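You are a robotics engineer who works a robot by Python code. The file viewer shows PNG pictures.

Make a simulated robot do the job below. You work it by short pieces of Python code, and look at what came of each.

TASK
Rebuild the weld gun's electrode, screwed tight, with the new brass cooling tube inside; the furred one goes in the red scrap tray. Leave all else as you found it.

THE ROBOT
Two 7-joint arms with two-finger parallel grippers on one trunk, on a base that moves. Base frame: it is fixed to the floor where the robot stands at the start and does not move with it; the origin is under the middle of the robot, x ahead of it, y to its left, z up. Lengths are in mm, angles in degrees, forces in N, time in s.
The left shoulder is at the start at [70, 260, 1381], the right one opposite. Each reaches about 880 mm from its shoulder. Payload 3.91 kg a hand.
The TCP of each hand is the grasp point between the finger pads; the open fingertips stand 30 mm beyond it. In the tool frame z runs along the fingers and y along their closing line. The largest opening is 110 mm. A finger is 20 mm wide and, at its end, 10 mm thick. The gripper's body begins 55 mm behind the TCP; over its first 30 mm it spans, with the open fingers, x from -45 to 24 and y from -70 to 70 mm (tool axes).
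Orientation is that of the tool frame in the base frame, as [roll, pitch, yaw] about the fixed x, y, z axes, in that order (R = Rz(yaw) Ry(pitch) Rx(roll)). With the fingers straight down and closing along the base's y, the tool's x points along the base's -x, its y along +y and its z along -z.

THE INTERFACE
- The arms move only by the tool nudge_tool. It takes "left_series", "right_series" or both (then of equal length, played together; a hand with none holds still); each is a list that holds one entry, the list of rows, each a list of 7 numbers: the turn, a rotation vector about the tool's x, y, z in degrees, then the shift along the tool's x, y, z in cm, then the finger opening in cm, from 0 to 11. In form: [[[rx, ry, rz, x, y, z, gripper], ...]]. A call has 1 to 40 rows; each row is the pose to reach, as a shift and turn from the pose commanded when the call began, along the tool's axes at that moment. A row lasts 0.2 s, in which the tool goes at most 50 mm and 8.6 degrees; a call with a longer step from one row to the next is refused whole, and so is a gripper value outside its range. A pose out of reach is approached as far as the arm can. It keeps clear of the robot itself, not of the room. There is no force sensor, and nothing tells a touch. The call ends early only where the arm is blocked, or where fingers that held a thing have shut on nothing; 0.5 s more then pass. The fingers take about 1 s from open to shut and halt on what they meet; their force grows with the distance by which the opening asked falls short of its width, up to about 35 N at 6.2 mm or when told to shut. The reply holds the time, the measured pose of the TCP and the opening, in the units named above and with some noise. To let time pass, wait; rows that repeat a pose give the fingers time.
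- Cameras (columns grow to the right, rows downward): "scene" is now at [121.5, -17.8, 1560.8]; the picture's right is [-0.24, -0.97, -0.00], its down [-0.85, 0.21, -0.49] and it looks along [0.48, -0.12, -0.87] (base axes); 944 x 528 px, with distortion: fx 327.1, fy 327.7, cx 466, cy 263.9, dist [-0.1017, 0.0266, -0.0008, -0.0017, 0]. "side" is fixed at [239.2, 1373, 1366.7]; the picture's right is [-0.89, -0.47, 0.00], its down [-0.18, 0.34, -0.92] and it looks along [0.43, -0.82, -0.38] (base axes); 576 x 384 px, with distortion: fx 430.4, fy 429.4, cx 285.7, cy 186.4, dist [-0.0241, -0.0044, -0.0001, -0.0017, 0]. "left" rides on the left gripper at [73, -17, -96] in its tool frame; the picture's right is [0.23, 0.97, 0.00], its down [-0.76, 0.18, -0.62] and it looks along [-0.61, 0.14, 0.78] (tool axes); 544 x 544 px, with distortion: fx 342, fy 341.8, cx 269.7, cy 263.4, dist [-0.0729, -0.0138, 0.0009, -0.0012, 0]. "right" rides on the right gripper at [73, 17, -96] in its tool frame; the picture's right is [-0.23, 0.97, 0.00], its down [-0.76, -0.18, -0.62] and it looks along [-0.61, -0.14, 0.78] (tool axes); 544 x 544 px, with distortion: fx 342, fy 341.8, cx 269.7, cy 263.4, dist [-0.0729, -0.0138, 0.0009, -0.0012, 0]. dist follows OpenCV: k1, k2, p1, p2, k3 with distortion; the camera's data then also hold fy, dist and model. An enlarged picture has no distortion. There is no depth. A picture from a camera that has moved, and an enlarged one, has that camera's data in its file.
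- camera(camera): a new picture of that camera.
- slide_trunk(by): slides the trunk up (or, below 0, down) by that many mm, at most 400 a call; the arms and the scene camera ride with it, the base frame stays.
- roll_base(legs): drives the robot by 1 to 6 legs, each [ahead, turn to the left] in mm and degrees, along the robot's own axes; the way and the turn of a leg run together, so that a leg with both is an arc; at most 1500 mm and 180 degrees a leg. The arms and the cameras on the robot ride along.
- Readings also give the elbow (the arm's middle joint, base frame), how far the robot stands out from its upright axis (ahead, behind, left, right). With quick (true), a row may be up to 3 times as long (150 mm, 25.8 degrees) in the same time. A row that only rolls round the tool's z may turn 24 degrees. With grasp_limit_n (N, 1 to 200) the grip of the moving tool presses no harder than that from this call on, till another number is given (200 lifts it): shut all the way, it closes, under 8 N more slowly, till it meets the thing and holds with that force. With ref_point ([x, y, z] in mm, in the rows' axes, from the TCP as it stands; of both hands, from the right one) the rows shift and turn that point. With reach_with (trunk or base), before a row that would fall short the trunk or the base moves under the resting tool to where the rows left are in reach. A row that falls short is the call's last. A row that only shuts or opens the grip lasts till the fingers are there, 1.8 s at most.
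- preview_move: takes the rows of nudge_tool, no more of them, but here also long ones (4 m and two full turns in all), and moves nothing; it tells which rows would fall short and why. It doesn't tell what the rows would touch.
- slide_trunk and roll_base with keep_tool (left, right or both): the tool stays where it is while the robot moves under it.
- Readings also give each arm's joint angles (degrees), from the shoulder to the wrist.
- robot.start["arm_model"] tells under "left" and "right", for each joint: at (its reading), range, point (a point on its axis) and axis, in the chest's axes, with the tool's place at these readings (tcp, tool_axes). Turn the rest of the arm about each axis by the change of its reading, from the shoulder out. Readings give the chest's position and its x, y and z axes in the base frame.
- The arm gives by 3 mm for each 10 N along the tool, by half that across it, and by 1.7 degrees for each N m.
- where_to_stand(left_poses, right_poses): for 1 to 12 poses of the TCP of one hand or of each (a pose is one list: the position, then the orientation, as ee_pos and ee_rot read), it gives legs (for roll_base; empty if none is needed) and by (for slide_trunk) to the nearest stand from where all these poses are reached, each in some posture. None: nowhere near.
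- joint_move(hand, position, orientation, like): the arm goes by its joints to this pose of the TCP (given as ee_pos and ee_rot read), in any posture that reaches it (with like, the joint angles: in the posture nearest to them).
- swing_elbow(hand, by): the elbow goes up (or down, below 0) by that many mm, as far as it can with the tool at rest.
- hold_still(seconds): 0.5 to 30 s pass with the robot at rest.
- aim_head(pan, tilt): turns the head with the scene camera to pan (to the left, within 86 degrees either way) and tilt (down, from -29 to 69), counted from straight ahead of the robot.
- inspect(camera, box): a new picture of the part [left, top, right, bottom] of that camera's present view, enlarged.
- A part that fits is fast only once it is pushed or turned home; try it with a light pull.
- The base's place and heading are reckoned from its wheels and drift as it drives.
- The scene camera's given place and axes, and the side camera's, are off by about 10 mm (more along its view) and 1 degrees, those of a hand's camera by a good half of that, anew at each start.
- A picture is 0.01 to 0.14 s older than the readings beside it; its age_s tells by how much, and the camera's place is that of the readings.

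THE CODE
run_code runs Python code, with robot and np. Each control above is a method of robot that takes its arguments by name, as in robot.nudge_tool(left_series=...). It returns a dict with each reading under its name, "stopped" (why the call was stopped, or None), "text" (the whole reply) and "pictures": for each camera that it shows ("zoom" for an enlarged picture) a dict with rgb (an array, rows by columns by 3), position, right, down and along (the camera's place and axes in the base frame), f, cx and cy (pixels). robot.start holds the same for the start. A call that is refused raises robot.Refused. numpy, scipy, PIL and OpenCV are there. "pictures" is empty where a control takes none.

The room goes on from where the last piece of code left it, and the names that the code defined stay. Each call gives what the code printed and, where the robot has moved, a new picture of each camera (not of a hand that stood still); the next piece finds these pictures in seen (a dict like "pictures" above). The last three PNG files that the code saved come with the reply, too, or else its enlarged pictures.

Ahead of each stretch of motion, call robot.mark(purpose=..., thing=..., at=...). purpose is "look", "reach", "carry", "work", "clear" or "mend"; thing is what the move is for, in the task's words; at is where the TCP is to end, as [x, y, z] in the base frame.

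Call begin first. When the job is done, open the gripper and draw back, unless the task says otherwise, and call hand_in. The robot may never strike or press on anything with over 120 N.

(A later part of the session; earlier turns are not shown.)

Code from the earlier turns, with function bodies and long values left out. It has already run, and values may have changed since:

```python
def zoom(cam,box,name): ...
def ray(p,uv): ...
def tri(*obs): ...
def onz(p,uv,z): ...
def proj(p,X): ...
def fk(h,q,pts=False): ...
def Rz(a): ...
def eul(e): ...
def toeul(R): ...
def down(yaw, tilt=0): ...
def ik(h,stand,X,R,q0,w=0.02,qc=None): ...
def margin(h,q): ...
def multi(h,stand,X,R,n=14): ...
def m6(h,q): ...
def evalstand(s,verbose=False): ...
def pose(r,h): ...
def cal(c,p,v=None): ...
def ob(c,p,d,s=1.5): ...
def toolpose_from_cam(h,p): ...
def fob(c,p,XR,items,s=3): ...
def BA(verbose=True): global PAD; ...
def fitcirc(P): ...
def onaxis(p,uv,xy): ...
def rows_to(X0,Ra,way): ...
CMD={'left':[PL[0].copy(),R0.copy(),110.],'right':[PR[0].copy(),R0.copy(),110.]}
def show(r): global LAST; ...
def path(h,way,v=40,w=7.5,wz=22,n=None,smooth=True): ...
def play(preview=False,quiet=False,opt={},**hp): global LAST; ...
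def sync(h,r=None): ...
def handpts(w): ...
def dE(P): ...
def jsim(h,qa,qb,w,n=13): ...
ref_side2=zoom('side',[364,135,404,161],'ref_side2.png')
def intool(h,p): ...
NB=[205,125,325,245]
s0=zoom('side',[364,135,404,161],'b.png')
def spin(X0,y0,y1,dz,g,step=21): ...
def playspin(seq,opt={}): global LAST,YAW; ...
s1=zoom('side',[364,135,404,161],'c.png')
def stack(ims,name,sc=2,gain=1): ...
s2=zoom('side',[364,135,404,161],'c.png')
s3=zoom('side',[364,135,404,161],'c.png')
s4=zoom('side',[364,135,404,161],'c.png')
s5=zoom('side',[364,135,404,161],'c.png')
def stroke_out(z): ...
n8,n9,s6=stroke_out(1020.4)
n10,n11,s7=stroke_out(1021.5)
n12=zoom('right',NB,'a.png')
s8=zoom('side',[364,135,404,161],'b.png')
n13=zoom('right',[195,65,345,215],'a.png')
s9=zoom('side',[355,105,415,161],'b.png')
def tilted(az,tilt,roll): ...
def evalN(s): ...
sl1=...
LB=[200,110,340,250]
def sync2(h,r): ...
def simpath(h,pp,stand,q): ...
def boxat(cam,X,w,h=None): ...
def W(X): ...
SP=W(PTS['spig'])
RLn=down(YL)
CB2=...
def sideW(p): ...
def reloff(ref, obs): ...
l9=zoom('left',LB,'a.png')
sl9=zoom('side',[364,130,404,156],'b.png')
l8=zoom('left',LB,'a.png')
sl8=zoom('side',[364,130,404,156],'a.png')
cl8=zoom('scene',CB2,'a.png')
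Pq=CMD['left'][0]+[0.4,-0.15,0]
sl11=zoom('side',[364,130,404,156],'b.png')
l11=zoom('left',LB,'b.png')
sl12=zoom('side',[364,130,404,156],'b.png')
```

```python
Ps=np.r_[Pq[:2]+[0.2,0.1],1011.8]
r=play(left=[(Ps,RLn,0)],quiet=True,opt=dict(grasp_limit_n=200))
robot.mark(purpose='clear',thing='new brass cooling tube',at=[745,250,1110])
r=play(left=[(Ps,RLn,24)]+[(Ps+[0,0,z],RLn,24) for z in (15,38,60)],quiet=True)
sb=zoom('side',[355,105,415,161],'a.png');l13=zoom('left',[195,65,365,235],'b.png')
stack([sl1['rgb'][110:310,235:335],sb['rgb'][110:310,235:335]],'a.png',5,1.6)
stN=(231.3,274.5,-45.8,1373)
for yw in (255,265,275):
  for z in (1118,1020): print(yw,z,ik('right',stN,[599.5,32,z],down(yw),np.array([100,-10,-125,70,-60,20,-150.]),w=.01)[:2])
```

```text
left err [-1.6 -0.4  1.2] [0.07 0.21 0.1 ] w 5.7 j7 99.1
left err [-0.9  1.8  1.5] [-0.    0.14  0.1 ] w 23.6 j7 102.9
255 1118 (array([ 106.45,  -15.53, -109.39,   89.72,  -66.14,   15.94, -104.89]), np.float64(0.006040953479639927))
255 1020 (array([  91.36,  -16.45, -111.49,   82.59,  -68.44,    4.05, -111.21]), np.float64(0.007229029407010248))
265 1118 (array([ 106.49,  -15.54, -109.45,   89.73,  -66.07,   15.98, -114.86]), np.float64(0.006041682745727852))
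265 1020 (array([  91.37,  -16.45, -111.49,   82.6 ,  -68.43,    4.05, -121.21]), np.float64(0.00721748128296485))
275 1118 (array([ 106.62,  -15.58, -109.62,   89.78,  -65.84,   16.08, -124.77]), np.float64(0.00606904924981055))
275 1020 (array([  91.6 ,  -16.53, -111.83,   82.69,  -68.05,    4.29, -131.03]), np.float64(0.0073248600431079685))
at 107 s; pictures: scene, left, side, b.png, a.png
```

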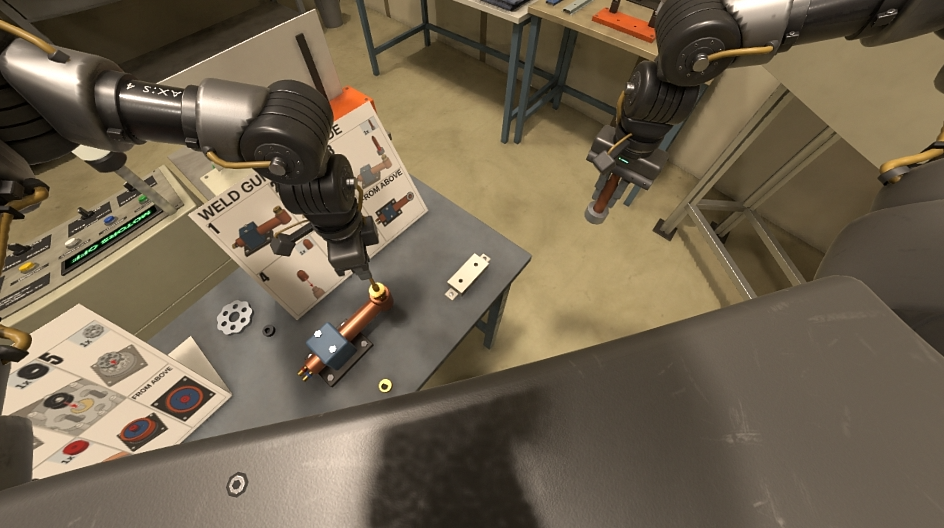

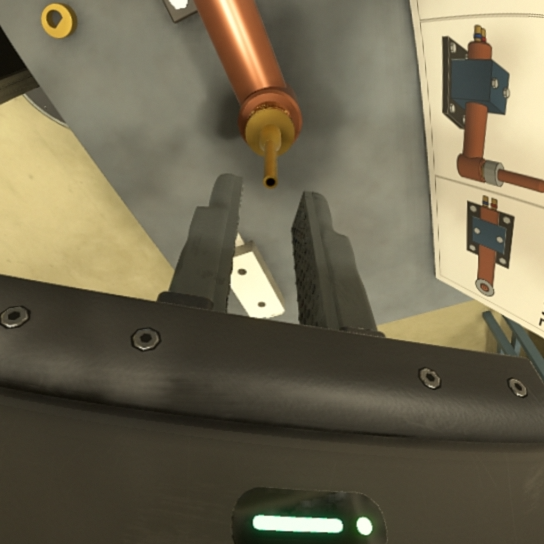

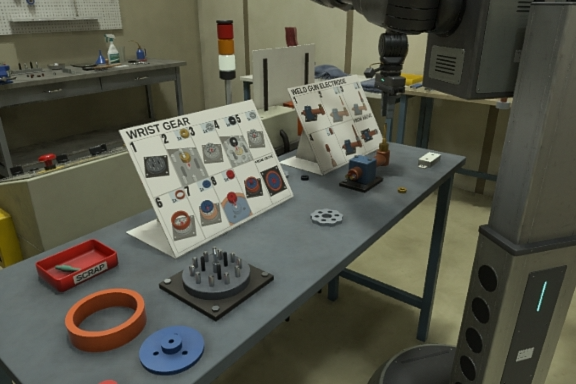

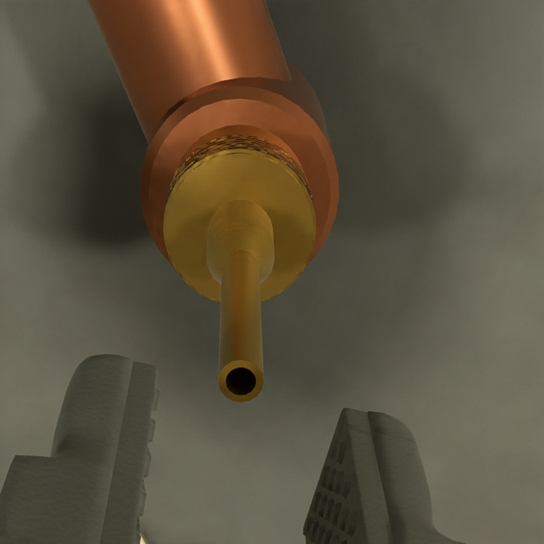

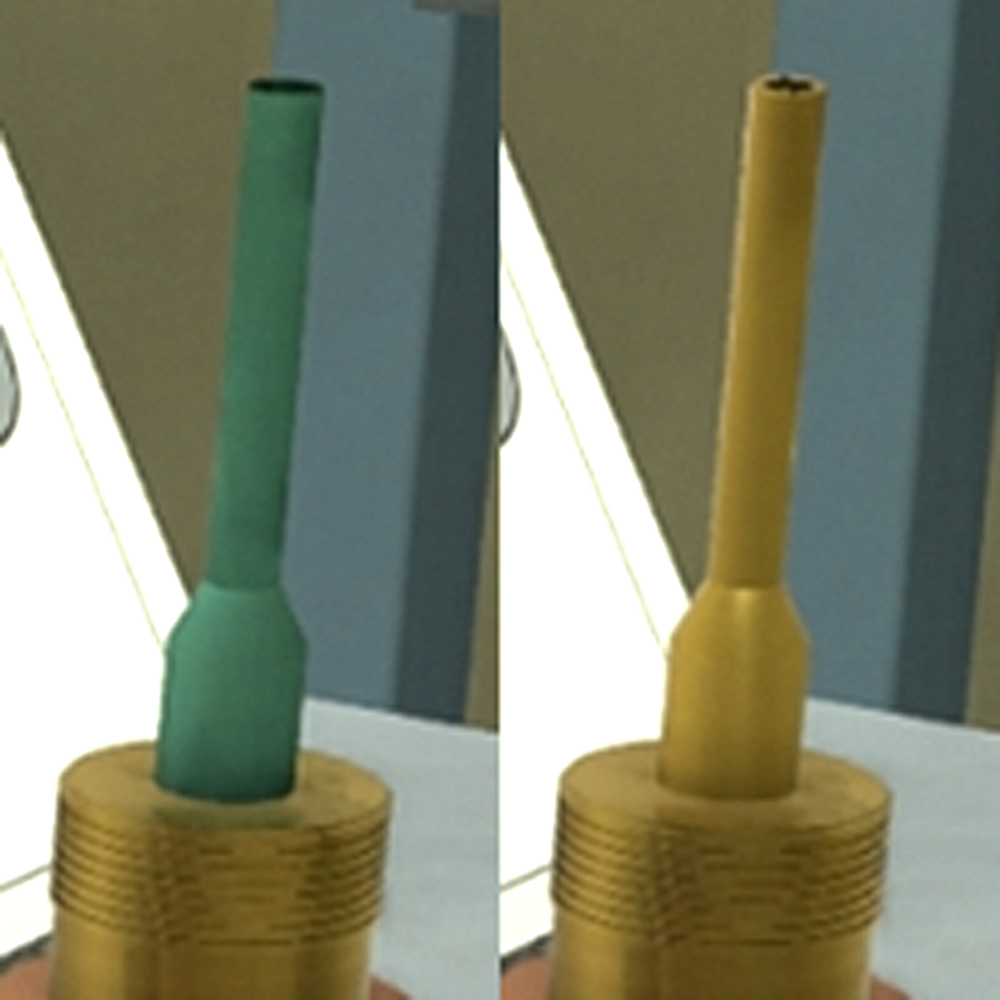

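```python
E2=np.array([599.3,32.2]);YAW=300.
pr=path('right',[([460,-130,1126],down(282),0),([E2[0]-14,E2[1]-16,1121],down(298),0,32),([E2[0],E2[1],1118],down(YAW),0,15)])
n=len(pr);pl=path('left',[([660,115,1100],down(-133),30),([745,250,1110],down(-131),40)],n=n-4);pl+=[pl[-1]]*4
print(n,max(np.linalg.norm(np.diff([p[0] for p in pl],axis=0),axis=1)))
ex=[(np.r_[E2,1018],down(YAW),0)]
pv=robot.preview_move(left_series=rows_to(*CMD['left'][:2],pl+[pl[-1]]),right_series=rows_to(*CMD['right'][:2],pr+ex))['text'];print(pv)
if 'every row' in pv:
    robot.mark(purpose='carry',thing='electrode shank',at=[E2[0],E2[1],1023])
    r=play(left=pl,right=pr)
    m1=zoom('right',[195,65,345,215],'a.png');sm1=zoom('side',[355,105,415,161],'b.png');cm1=zoom('scene',boxat('scene',SP+[0,0,50],90,60),'c.png')
    stack([n13['rgb'],m1['rgb']],'a.png',1.5);stack([s9['rgb'][20:330,220:370],sm1['rgb'][20:330,220:370]],'b.png',3.5,1.5)
```

```text
14 27.07747981879645
every row is in reach
stopped: None
t: 111.3
left_ee_pos: [744.7, 252.0, 1109.7]
left_ee_rot: [179.9, -0.1, 48.8]
left_width: 39.1
left_joint angles: [110.6, 56.8, -119.0, 136.0, -74.2, -0.6, 81.2]
left_elbow: [841.9, 454.8, 1442.8]
right_ee_pos: [599.5, 32.2, 1118.9]
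right_ee_rot: [-179.9, 0.1, 119.8]
right_width: 20.3
right_joint angles: [108.9, -16.4, -112.5, 90.7, -61.9, 17.6, -147.9]
right_elbow: [426.7, -107.2, 1479.2]
left joints allow a turn about the tool's z of: [250.0, -90.0]
right joints allow a turn about the tool's z of: [320.0, -30.0]
robot x, y, heading: [227.8, 277.6, -45.8]
chest position: [232.1, 274.3, 1373.6]
left err [-0.3  2.  -0.3] [ 0.01 -0.14 -0.2 ] w 39.1 j7 81.2
right err [0.2 0.  0.9] [-0.14  0.04 -0.2 ] w 20.3 j7 -147.9
at 111 s; pictures: scene, right, left, side, c.png, a.png, b.png
```

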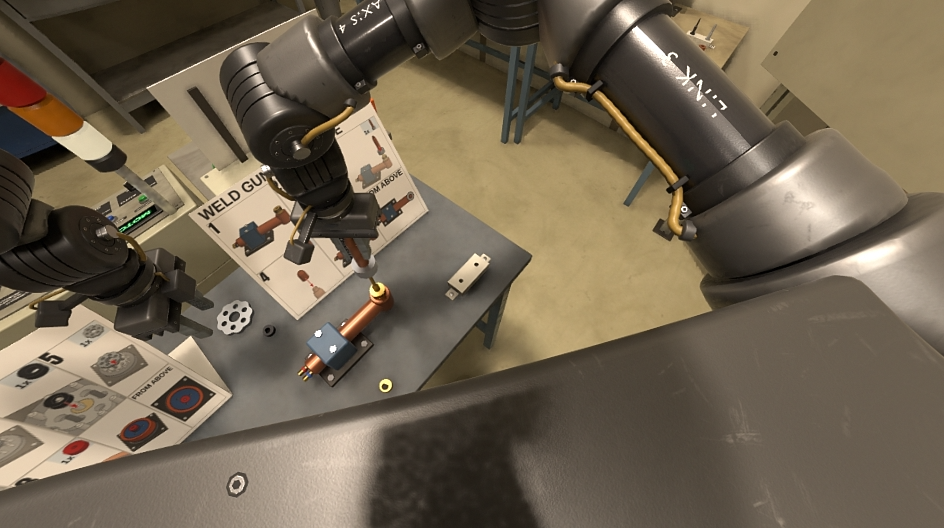

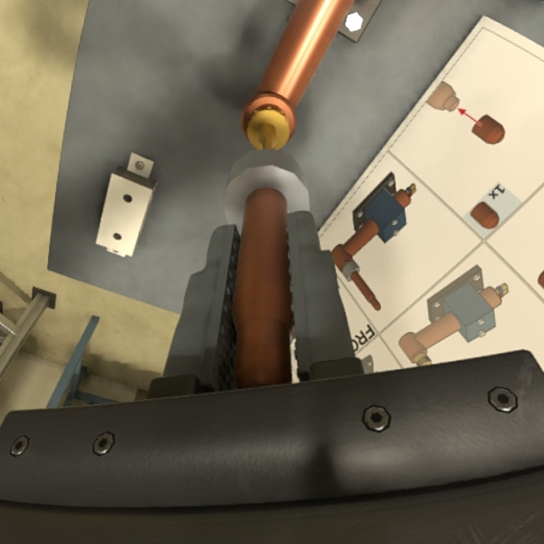

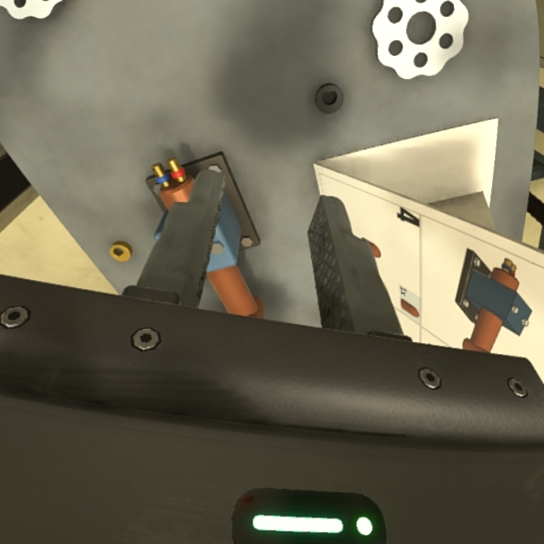

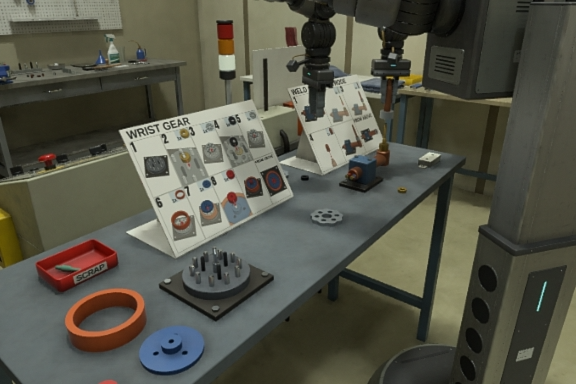

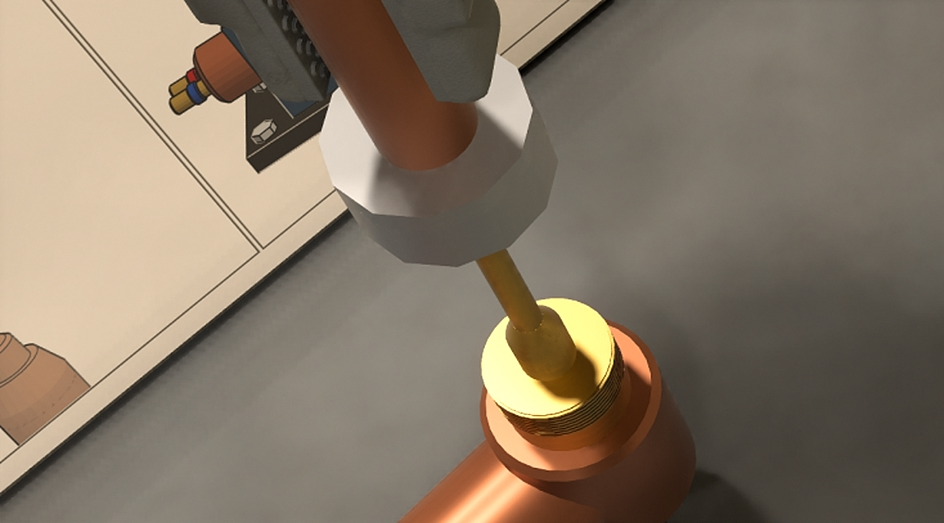

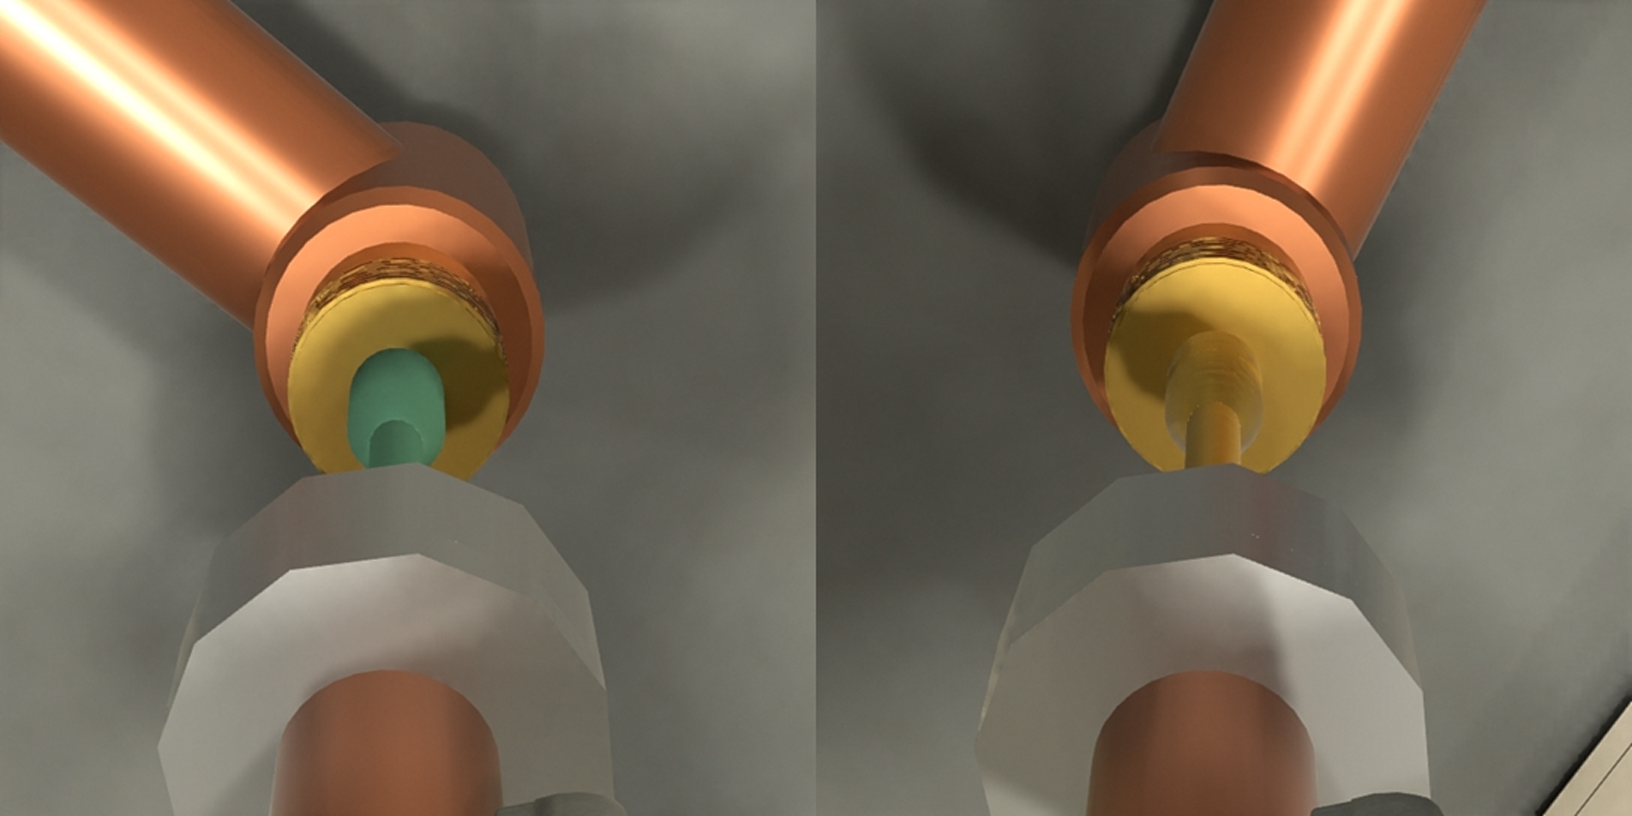

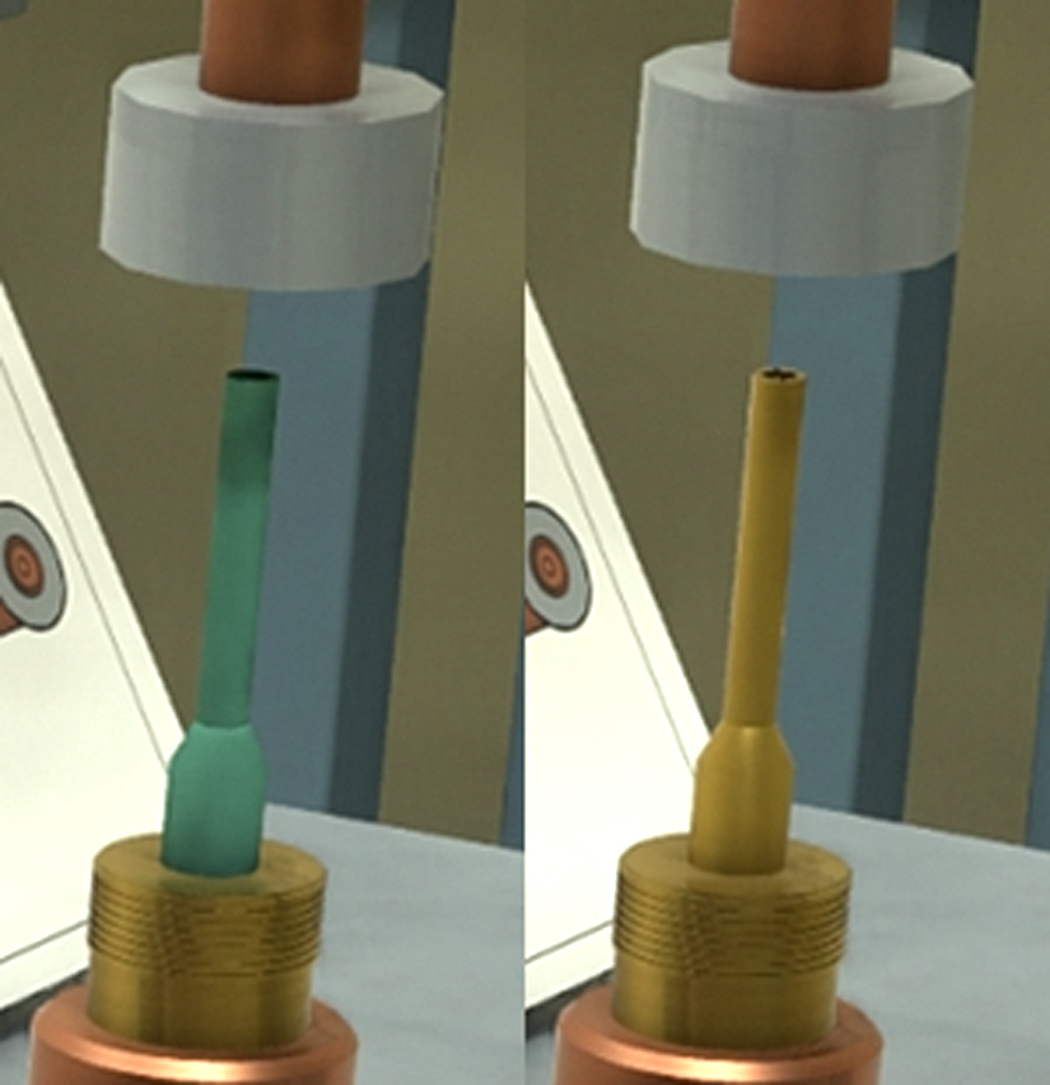

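```python
p=cal('scene',cm1);sp=onz(p,(548,358),955.3)
for z in (1040,1042,1044):
    c,rr,_=fitcirc([onz(p,v,z) for v in [(404,262),(457,266),(509,246),(546,206),(558,161)]]);print(z,c-sp[:2],rr)
d=onz(intool('right',m1),((1216-816)/1.5,372/1.5),164.2)-onz(intool('right',n13),(399/1.5,393/1.5),163);print(d,down(YAW)@d)
E2=E2+np.array([-0.6,2.1])
r=playspin([(np.r_[E2,z],YAW,0) for z in (1112,1102,1092,1082,1072,1062,1052,1045)])
m2=zoom('right',NB,'a.png');sm2=zoom('side',[364,135,404,161],'b.png');cm2=zoom('scene',CB2,'c.png')
stack([n12['rgb'],m2['rgb']],'a.png',1.5);stack([s8['rgb'][0:280,160:410],sm2['rgb'][0:280,160:410]],'b.png',3,1.5)
```

```text
1040 [ 1.8  -3.14] 21.693558106533796
1042 [ 0.66 -2.57] 21.610157418039673
1044 [-0.49 -1.99] 21.526756729578373
[2.4  0.69 1.2 ] [-0.6   2.43 -1.2 ]
pos [ 599.9   34.  1046.8] err [ 1.2 -0.3  1.8] [-0.14  0.04 -0.2 ] w 20.3 [100.8, -18.9, -118.5, 87.1, -58.5, 11.5, -149.2]
at 113 s; pictures: scene, right, side, c.png, a.png, b.png
```

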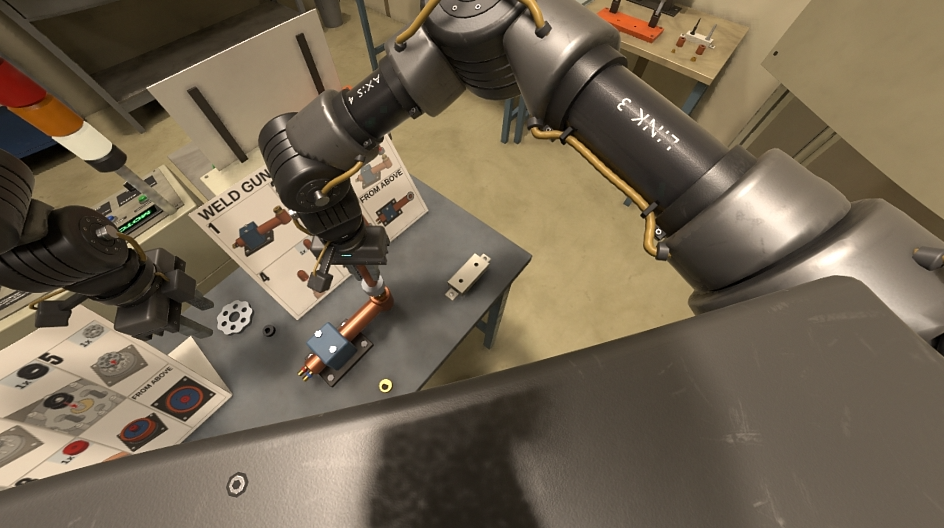

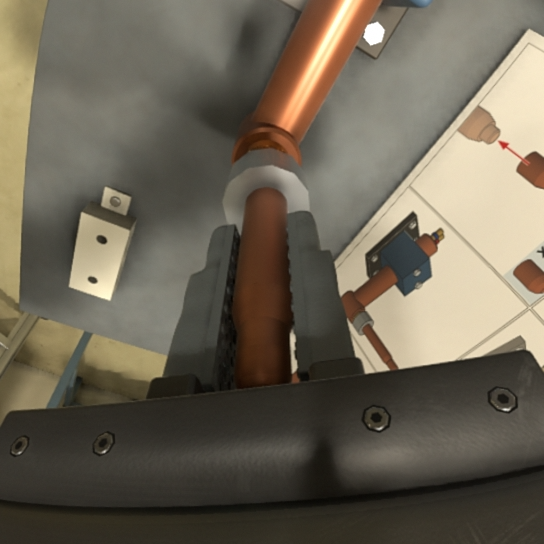

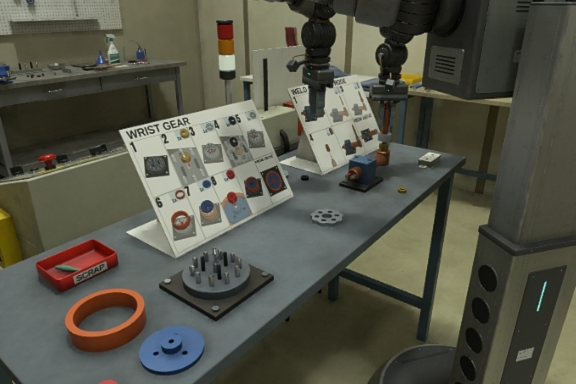

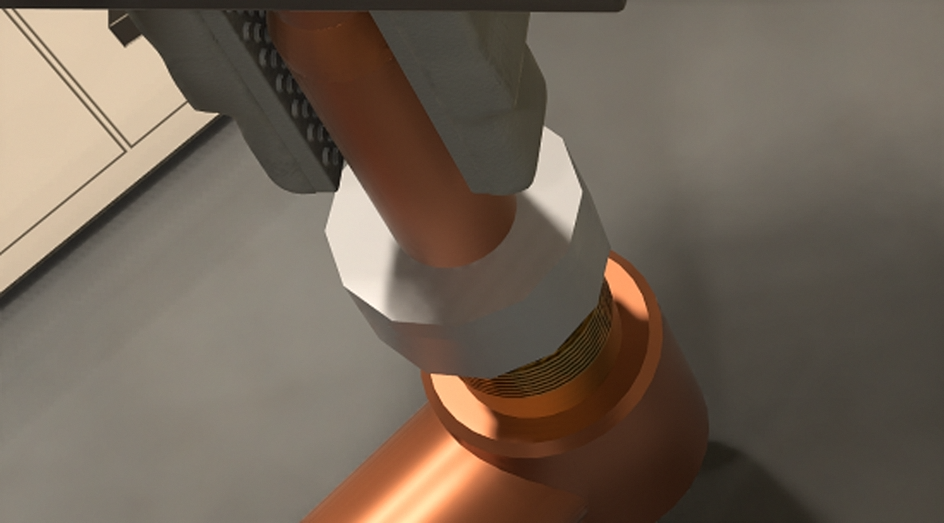

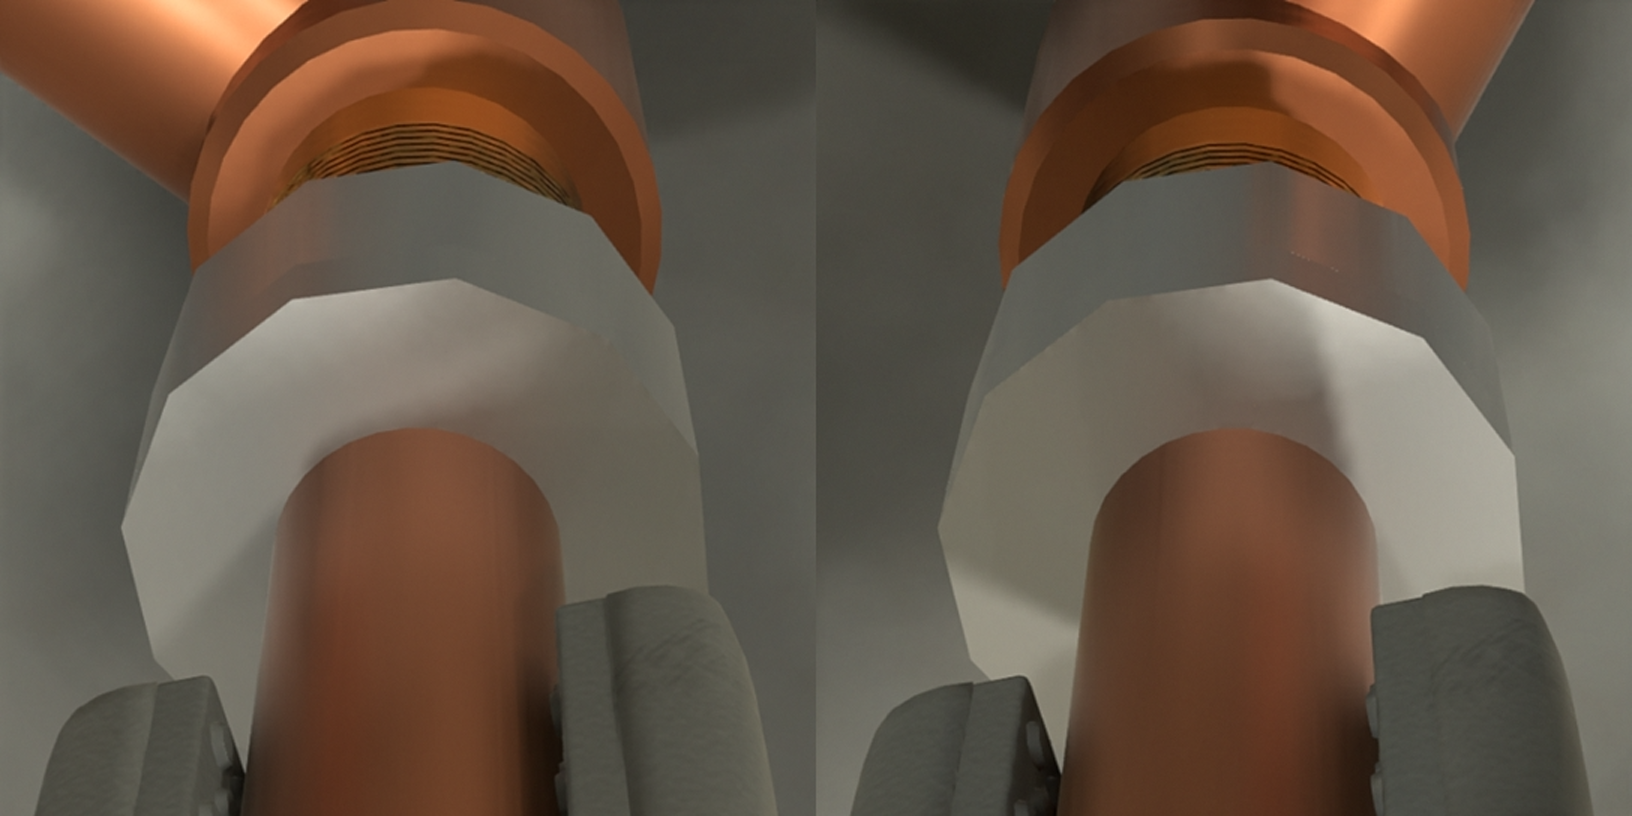

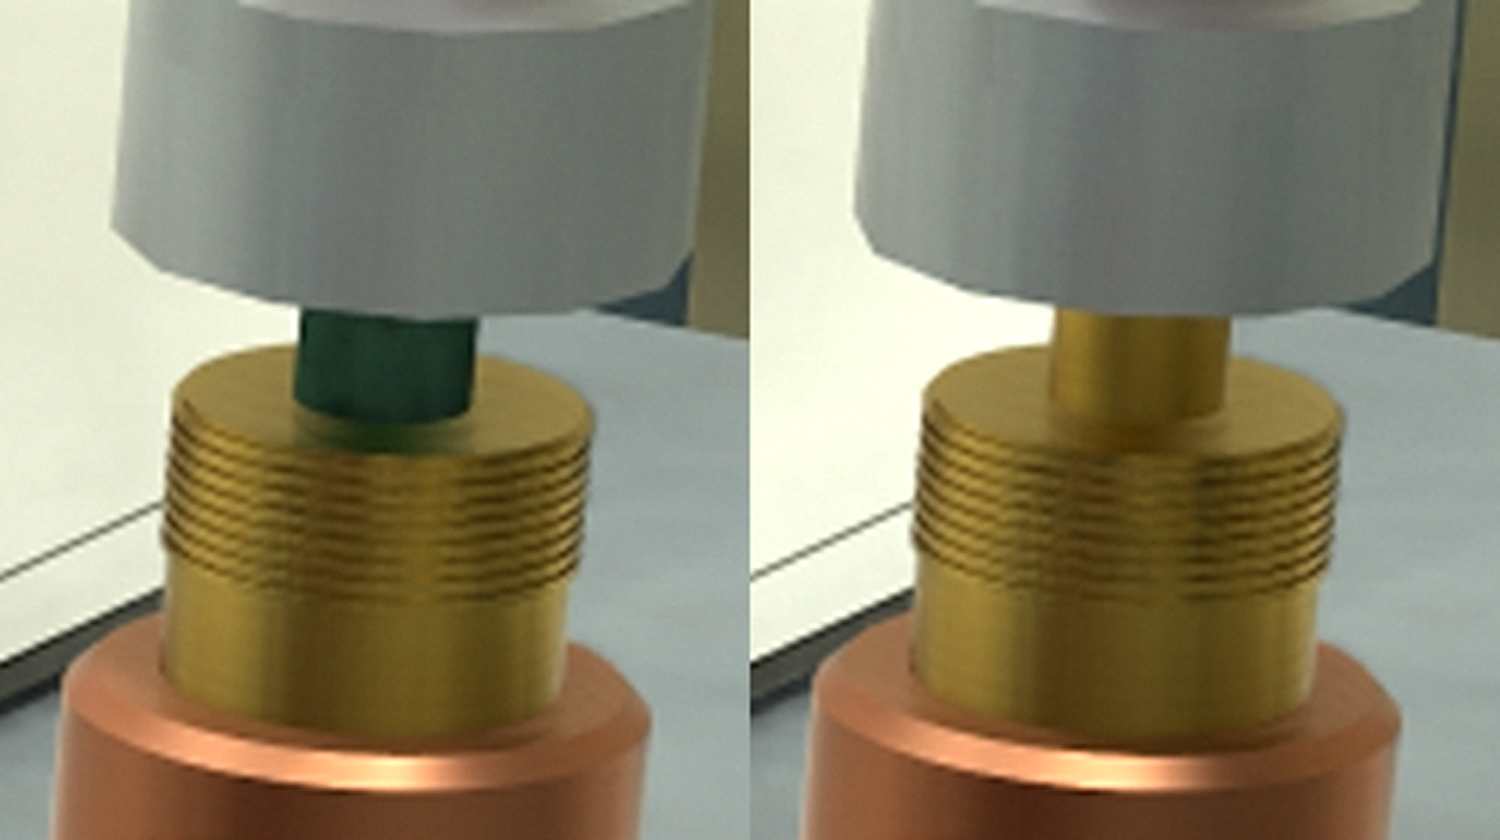

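```python
def rimfit(p,pts,z): return fitcirc([onz(intool('right',p),v,z) for v in pts])[:2]
a=rimfit(n10,[(284,62),(113,225),(457,225)],89);print(a)
print(rimfit(n12,np.array([(424,-2),(188,230),(662,230)])/1.5,112))
b=rimfit(m2,np.array([(420,19),(184,250),(655,250)])/1.5,112.3);print(b,down(YAW)@np.r_[b[0]-a[0],0])
p=cal('scene',cm2)
print(fitcirc([onz(p,v,988.3) for v in [(325,233),(342,286),(392,322),(461,323),(527,293),(572,242),(583,185),(563,139)]])[:2])
print(fitcirc([onz(p,v,932.5) for v in [(421,376),(530,458),(663,318),(615,252),(450,428),(620,420)]]))
```

```text
(array([1.07, 0.76]), np.float64(21.472135237674422))
(array([1.5 , 0.54]), np.float64(21.575126918479306))
(array([-0.17, -0.36]), np.float64(21.581642546344376)) [-0.35 -1.63 -0.  ]
(array([600.89,  31.82]), np.float64(21.69471722568176))
(array([598.74,  31.21]), np.float64(21.911476647845284), array([ 0.12,  0.13,  0.24, -0.15, -0.15, -0.19]))
at 113 s; pictures: none, as the robot has not moved
```

```python
E2=E2+np.array([-0.2,-1.3])
r=playspin([(np.r_[E2,z],YAW+y,0) for z,y in ((1040,2),(1035,4),(1031,6),(1027,8),(1023,10),(1020,12))])
m3=zoom('right',NB,'a.png');sm3=zoom('side',[364,135,404,161],'b.png');print(toolpose_from_cam('right',m3)[0])
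stack([n11['rgb'],m3['rgb']],'a.png',1.5);stack([p['rgb'][40:290,160:410] for p in (s6,s7,sm3)],'b.png',2,1.5)
```

```text
pos [ 600.    33.7 1024.1] err [1.5 0.7 4.1] [-0.07  0.07 -0.1 ] w 20.3 [99.3, -20.2, -122.5, 85.6, -55.0, 11.3, -161.2]
[ 598.26   32.31 1023.74]
at 115 s; pictures: scene, right, side, a.png, b.png
```

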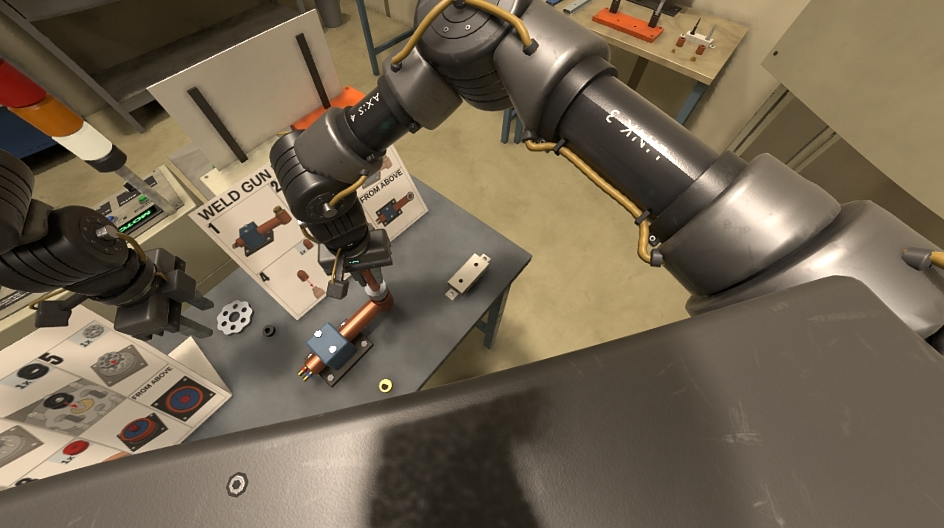

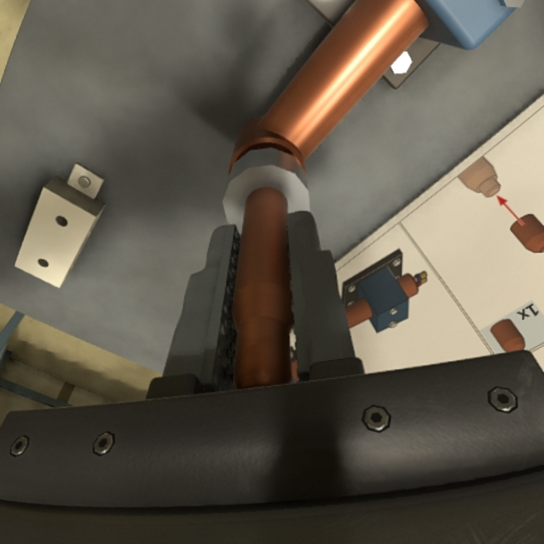

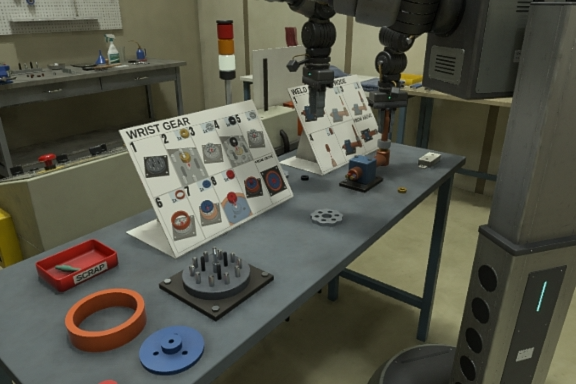

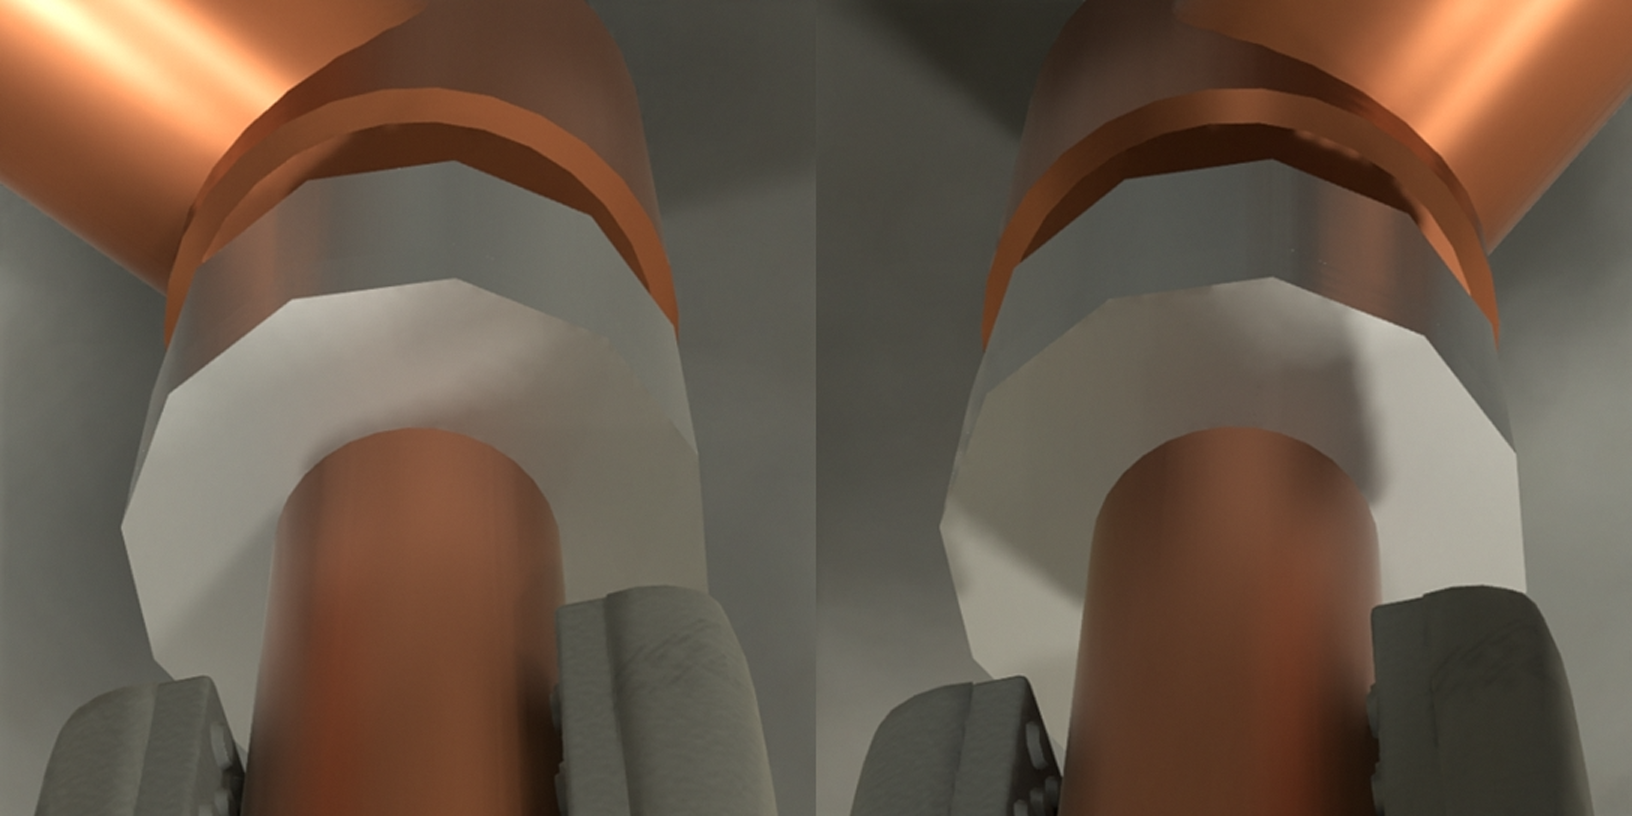

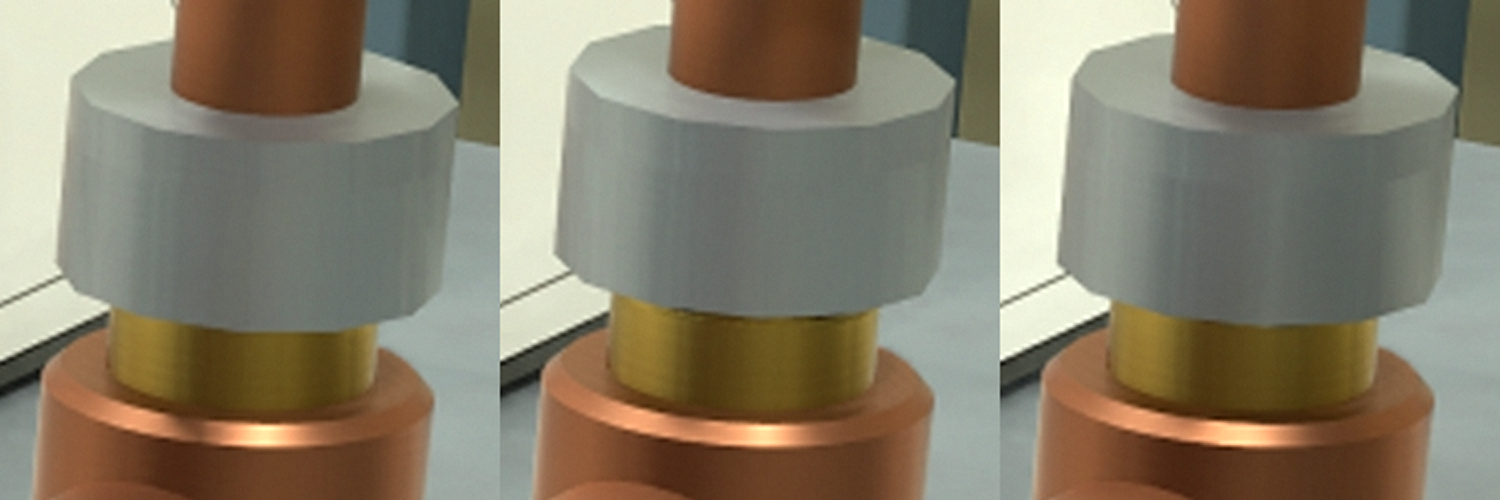

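```python
robot.mark(purpose='work',thing='electrode shank',at=[E2[0],E2[1],1017])
def nutrise(p,ref=s0):
    # vertical shift of the shank/nut junction in the side picture
    def prof(q):
        a=q['rgb'][70:140,275:310].astype(float);v=(a[...,2]/(a.sum(2)+1)).mean(1);lo,hi=np.percentile(v,10),np.percentile(v,90)
        i=np.argmax(v>(lo+hi)/2);return i-1+((lo+hi)/2-v[i-1])/(v[i]-v[i-1])
    return round((prof(ref)-prof(p))/4.2,2)
r=playspin(spin(np.r_[E2,1020.8],312,-12,-1.0,0,step=21))
m4=zoom('right',NB,'a.png');sm4=zoom('side',[364,135,404,161],'b.png')
print([nutrise(p) for p in (ref_side2,s1,s2,s3,s4,s5,s6,s7,sm3,sm4)],r['right joints allow a turn about the tool\'s z of'])
stack([p['rgb'][40:290,160:410] for p in (s0,sm3,sm4)],'b.png',2,1.5)
```

```text
pos [ 600.8   33.8 1021.1] err [2.3 0.8 1.3] [-0.08  0.12  0.  ] w 20.3 [88.5, -16.0, -107.1, 81.4, -73.3, 1.0, 153.8]
[np.float64(0.07), np.float64(0.14), np.float64(1.06), np.float64(1.09), np.float64(2.51), np.float64(3.89), np.float64(5.26), np.float64(7.06), np.float64(5.97), np.float64(4.67)] [20.0, -340.0]
at 119 s; pictures: scene, right, side, a.png, b.png
```

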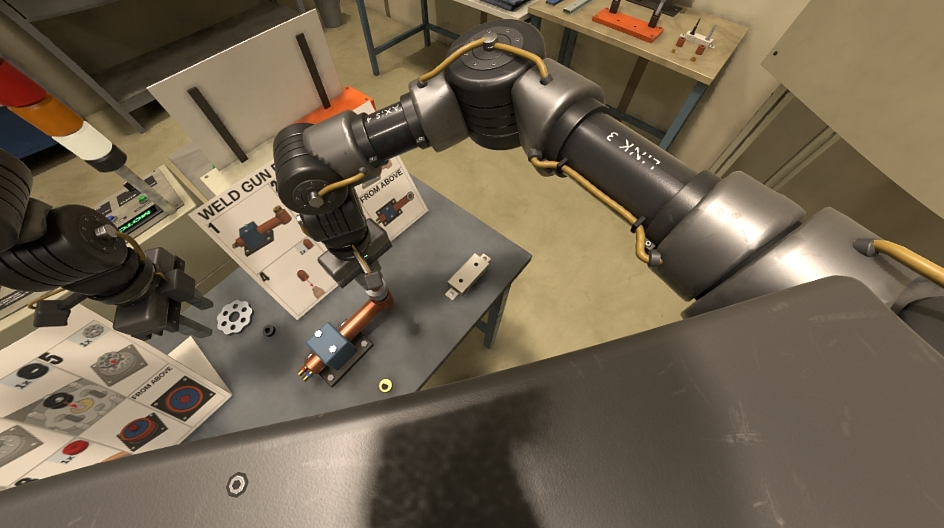

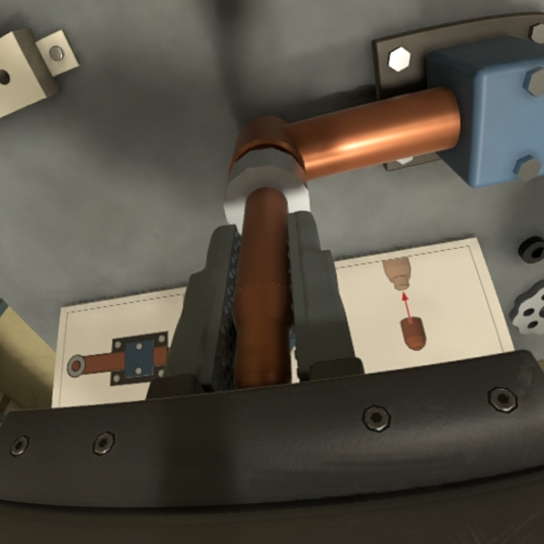

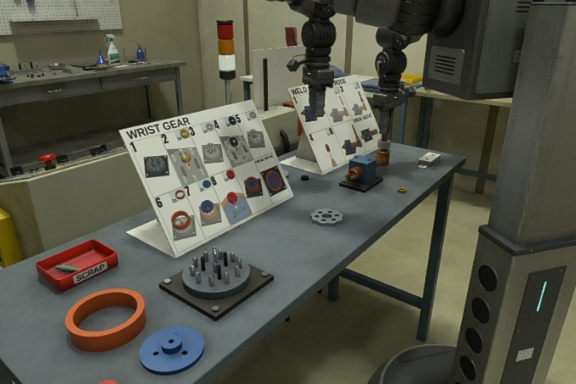

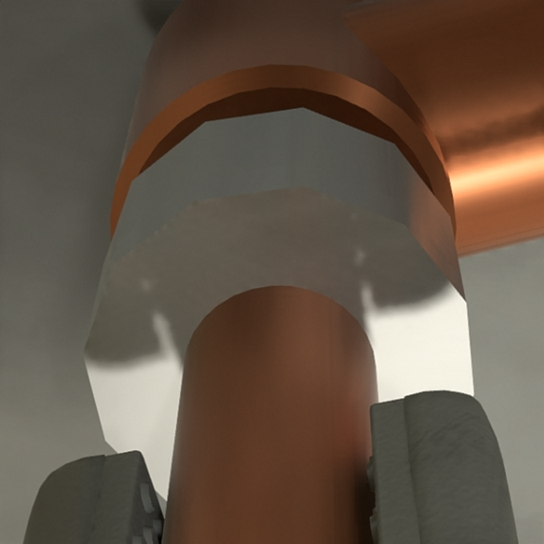

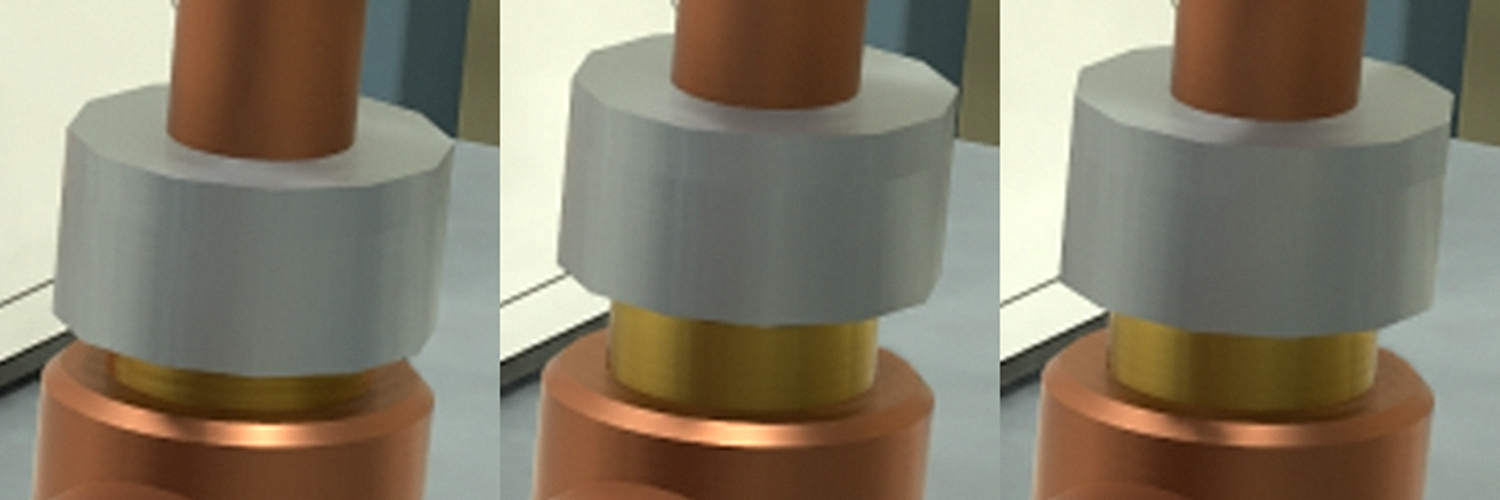

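```python
E2=np.array([599.3,33.0])
def stroke_in(z,ang=324,y0=312,step=22):
    G=np.r_[E2,z]
    r=playspin([(G,YAW,16),(G,YAW,30)]+spin(G,YAW,y0,0,30,step=23.5)+[(G,y0,0)])
    if r['stopped']: return None
    a=zoom('right',NB,'a.png')
    r=playspin(spin(G,y0,y0-ang,-1.5*ang/360,0,step=step))
    if r['stopped']: return None
    b=zoom('right',NB,'a.png');s=zoom('side',[364,135,404,161],'b.png');print('rise',nutrise(s))
    return a,b,s
rise=4.67;ST=[]
for k in range(3):
    o=stroke_in(1015.3+rise)
    if o is None: break
    ST.append(o);nr=nutrise(o[2])
    if rise-nr<1.0: break
    rise=nr
stack([ST[-1][0]['rgb'],ST[-1][1]['rgb']],'a.png',1.3)
stack([p['rgb'][40:290,160:410] for p in (s0,sm4,ST[-1][2])],'b.png',2,1.5)
```

```text
pos [ 599.4   33.3 1020.5] err [0.1 0.3 0.5] [ 0.07 -0.07  0.2 ] w 20.3 [99.3, -19.9, -122.3, 85.9, -54.9, 11.1, -161.4]
pos [ 598.9   33.5 1018. ] err [-0.4  0.5 -0.6] [-0.1   0.02 -0.2 ] w 20.2 [88.5, -16.1, -108.2, 81.2, -72.2, 1.2, 154.0]
rise 3.36
pos [ 599.8   33.2 1020.1] err [0.5 0.2 1.4] [ 0.14 -0.01  0.2 ] w 20.3 [99.5, -20.6, -124.2, 85.4, -53.0, 11.7, -161.1]
pos [ 599.3   34.4 1018.6] err [0.  1.4 1.3] [ 0.1  -0.02 -0.1 ] w 20.3 [87.3, -15.9, -106.6, 80.5, -73.9, 0.1, 153.0]
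rise 1.97
pos [ 600.4   33.6 1019. ] err [1.1 0.6 1.7] [-0.01 -0.14  0.2 ] w 20.4 [100.3, -20.8, -124.7, 86.0, -52.2, 12.0, -160.3]
pos [ 599.6   34.1 1016.8] err [0.3 1.1 0.9] [-0.   0.  -0.4] w 20.3 [87.9, -15.8, -107.0, 81.2, -73.5, 0.4, 153.8]
rise 0.59
at 142 s; pictures: scene, right, side, a.png, b.png
```

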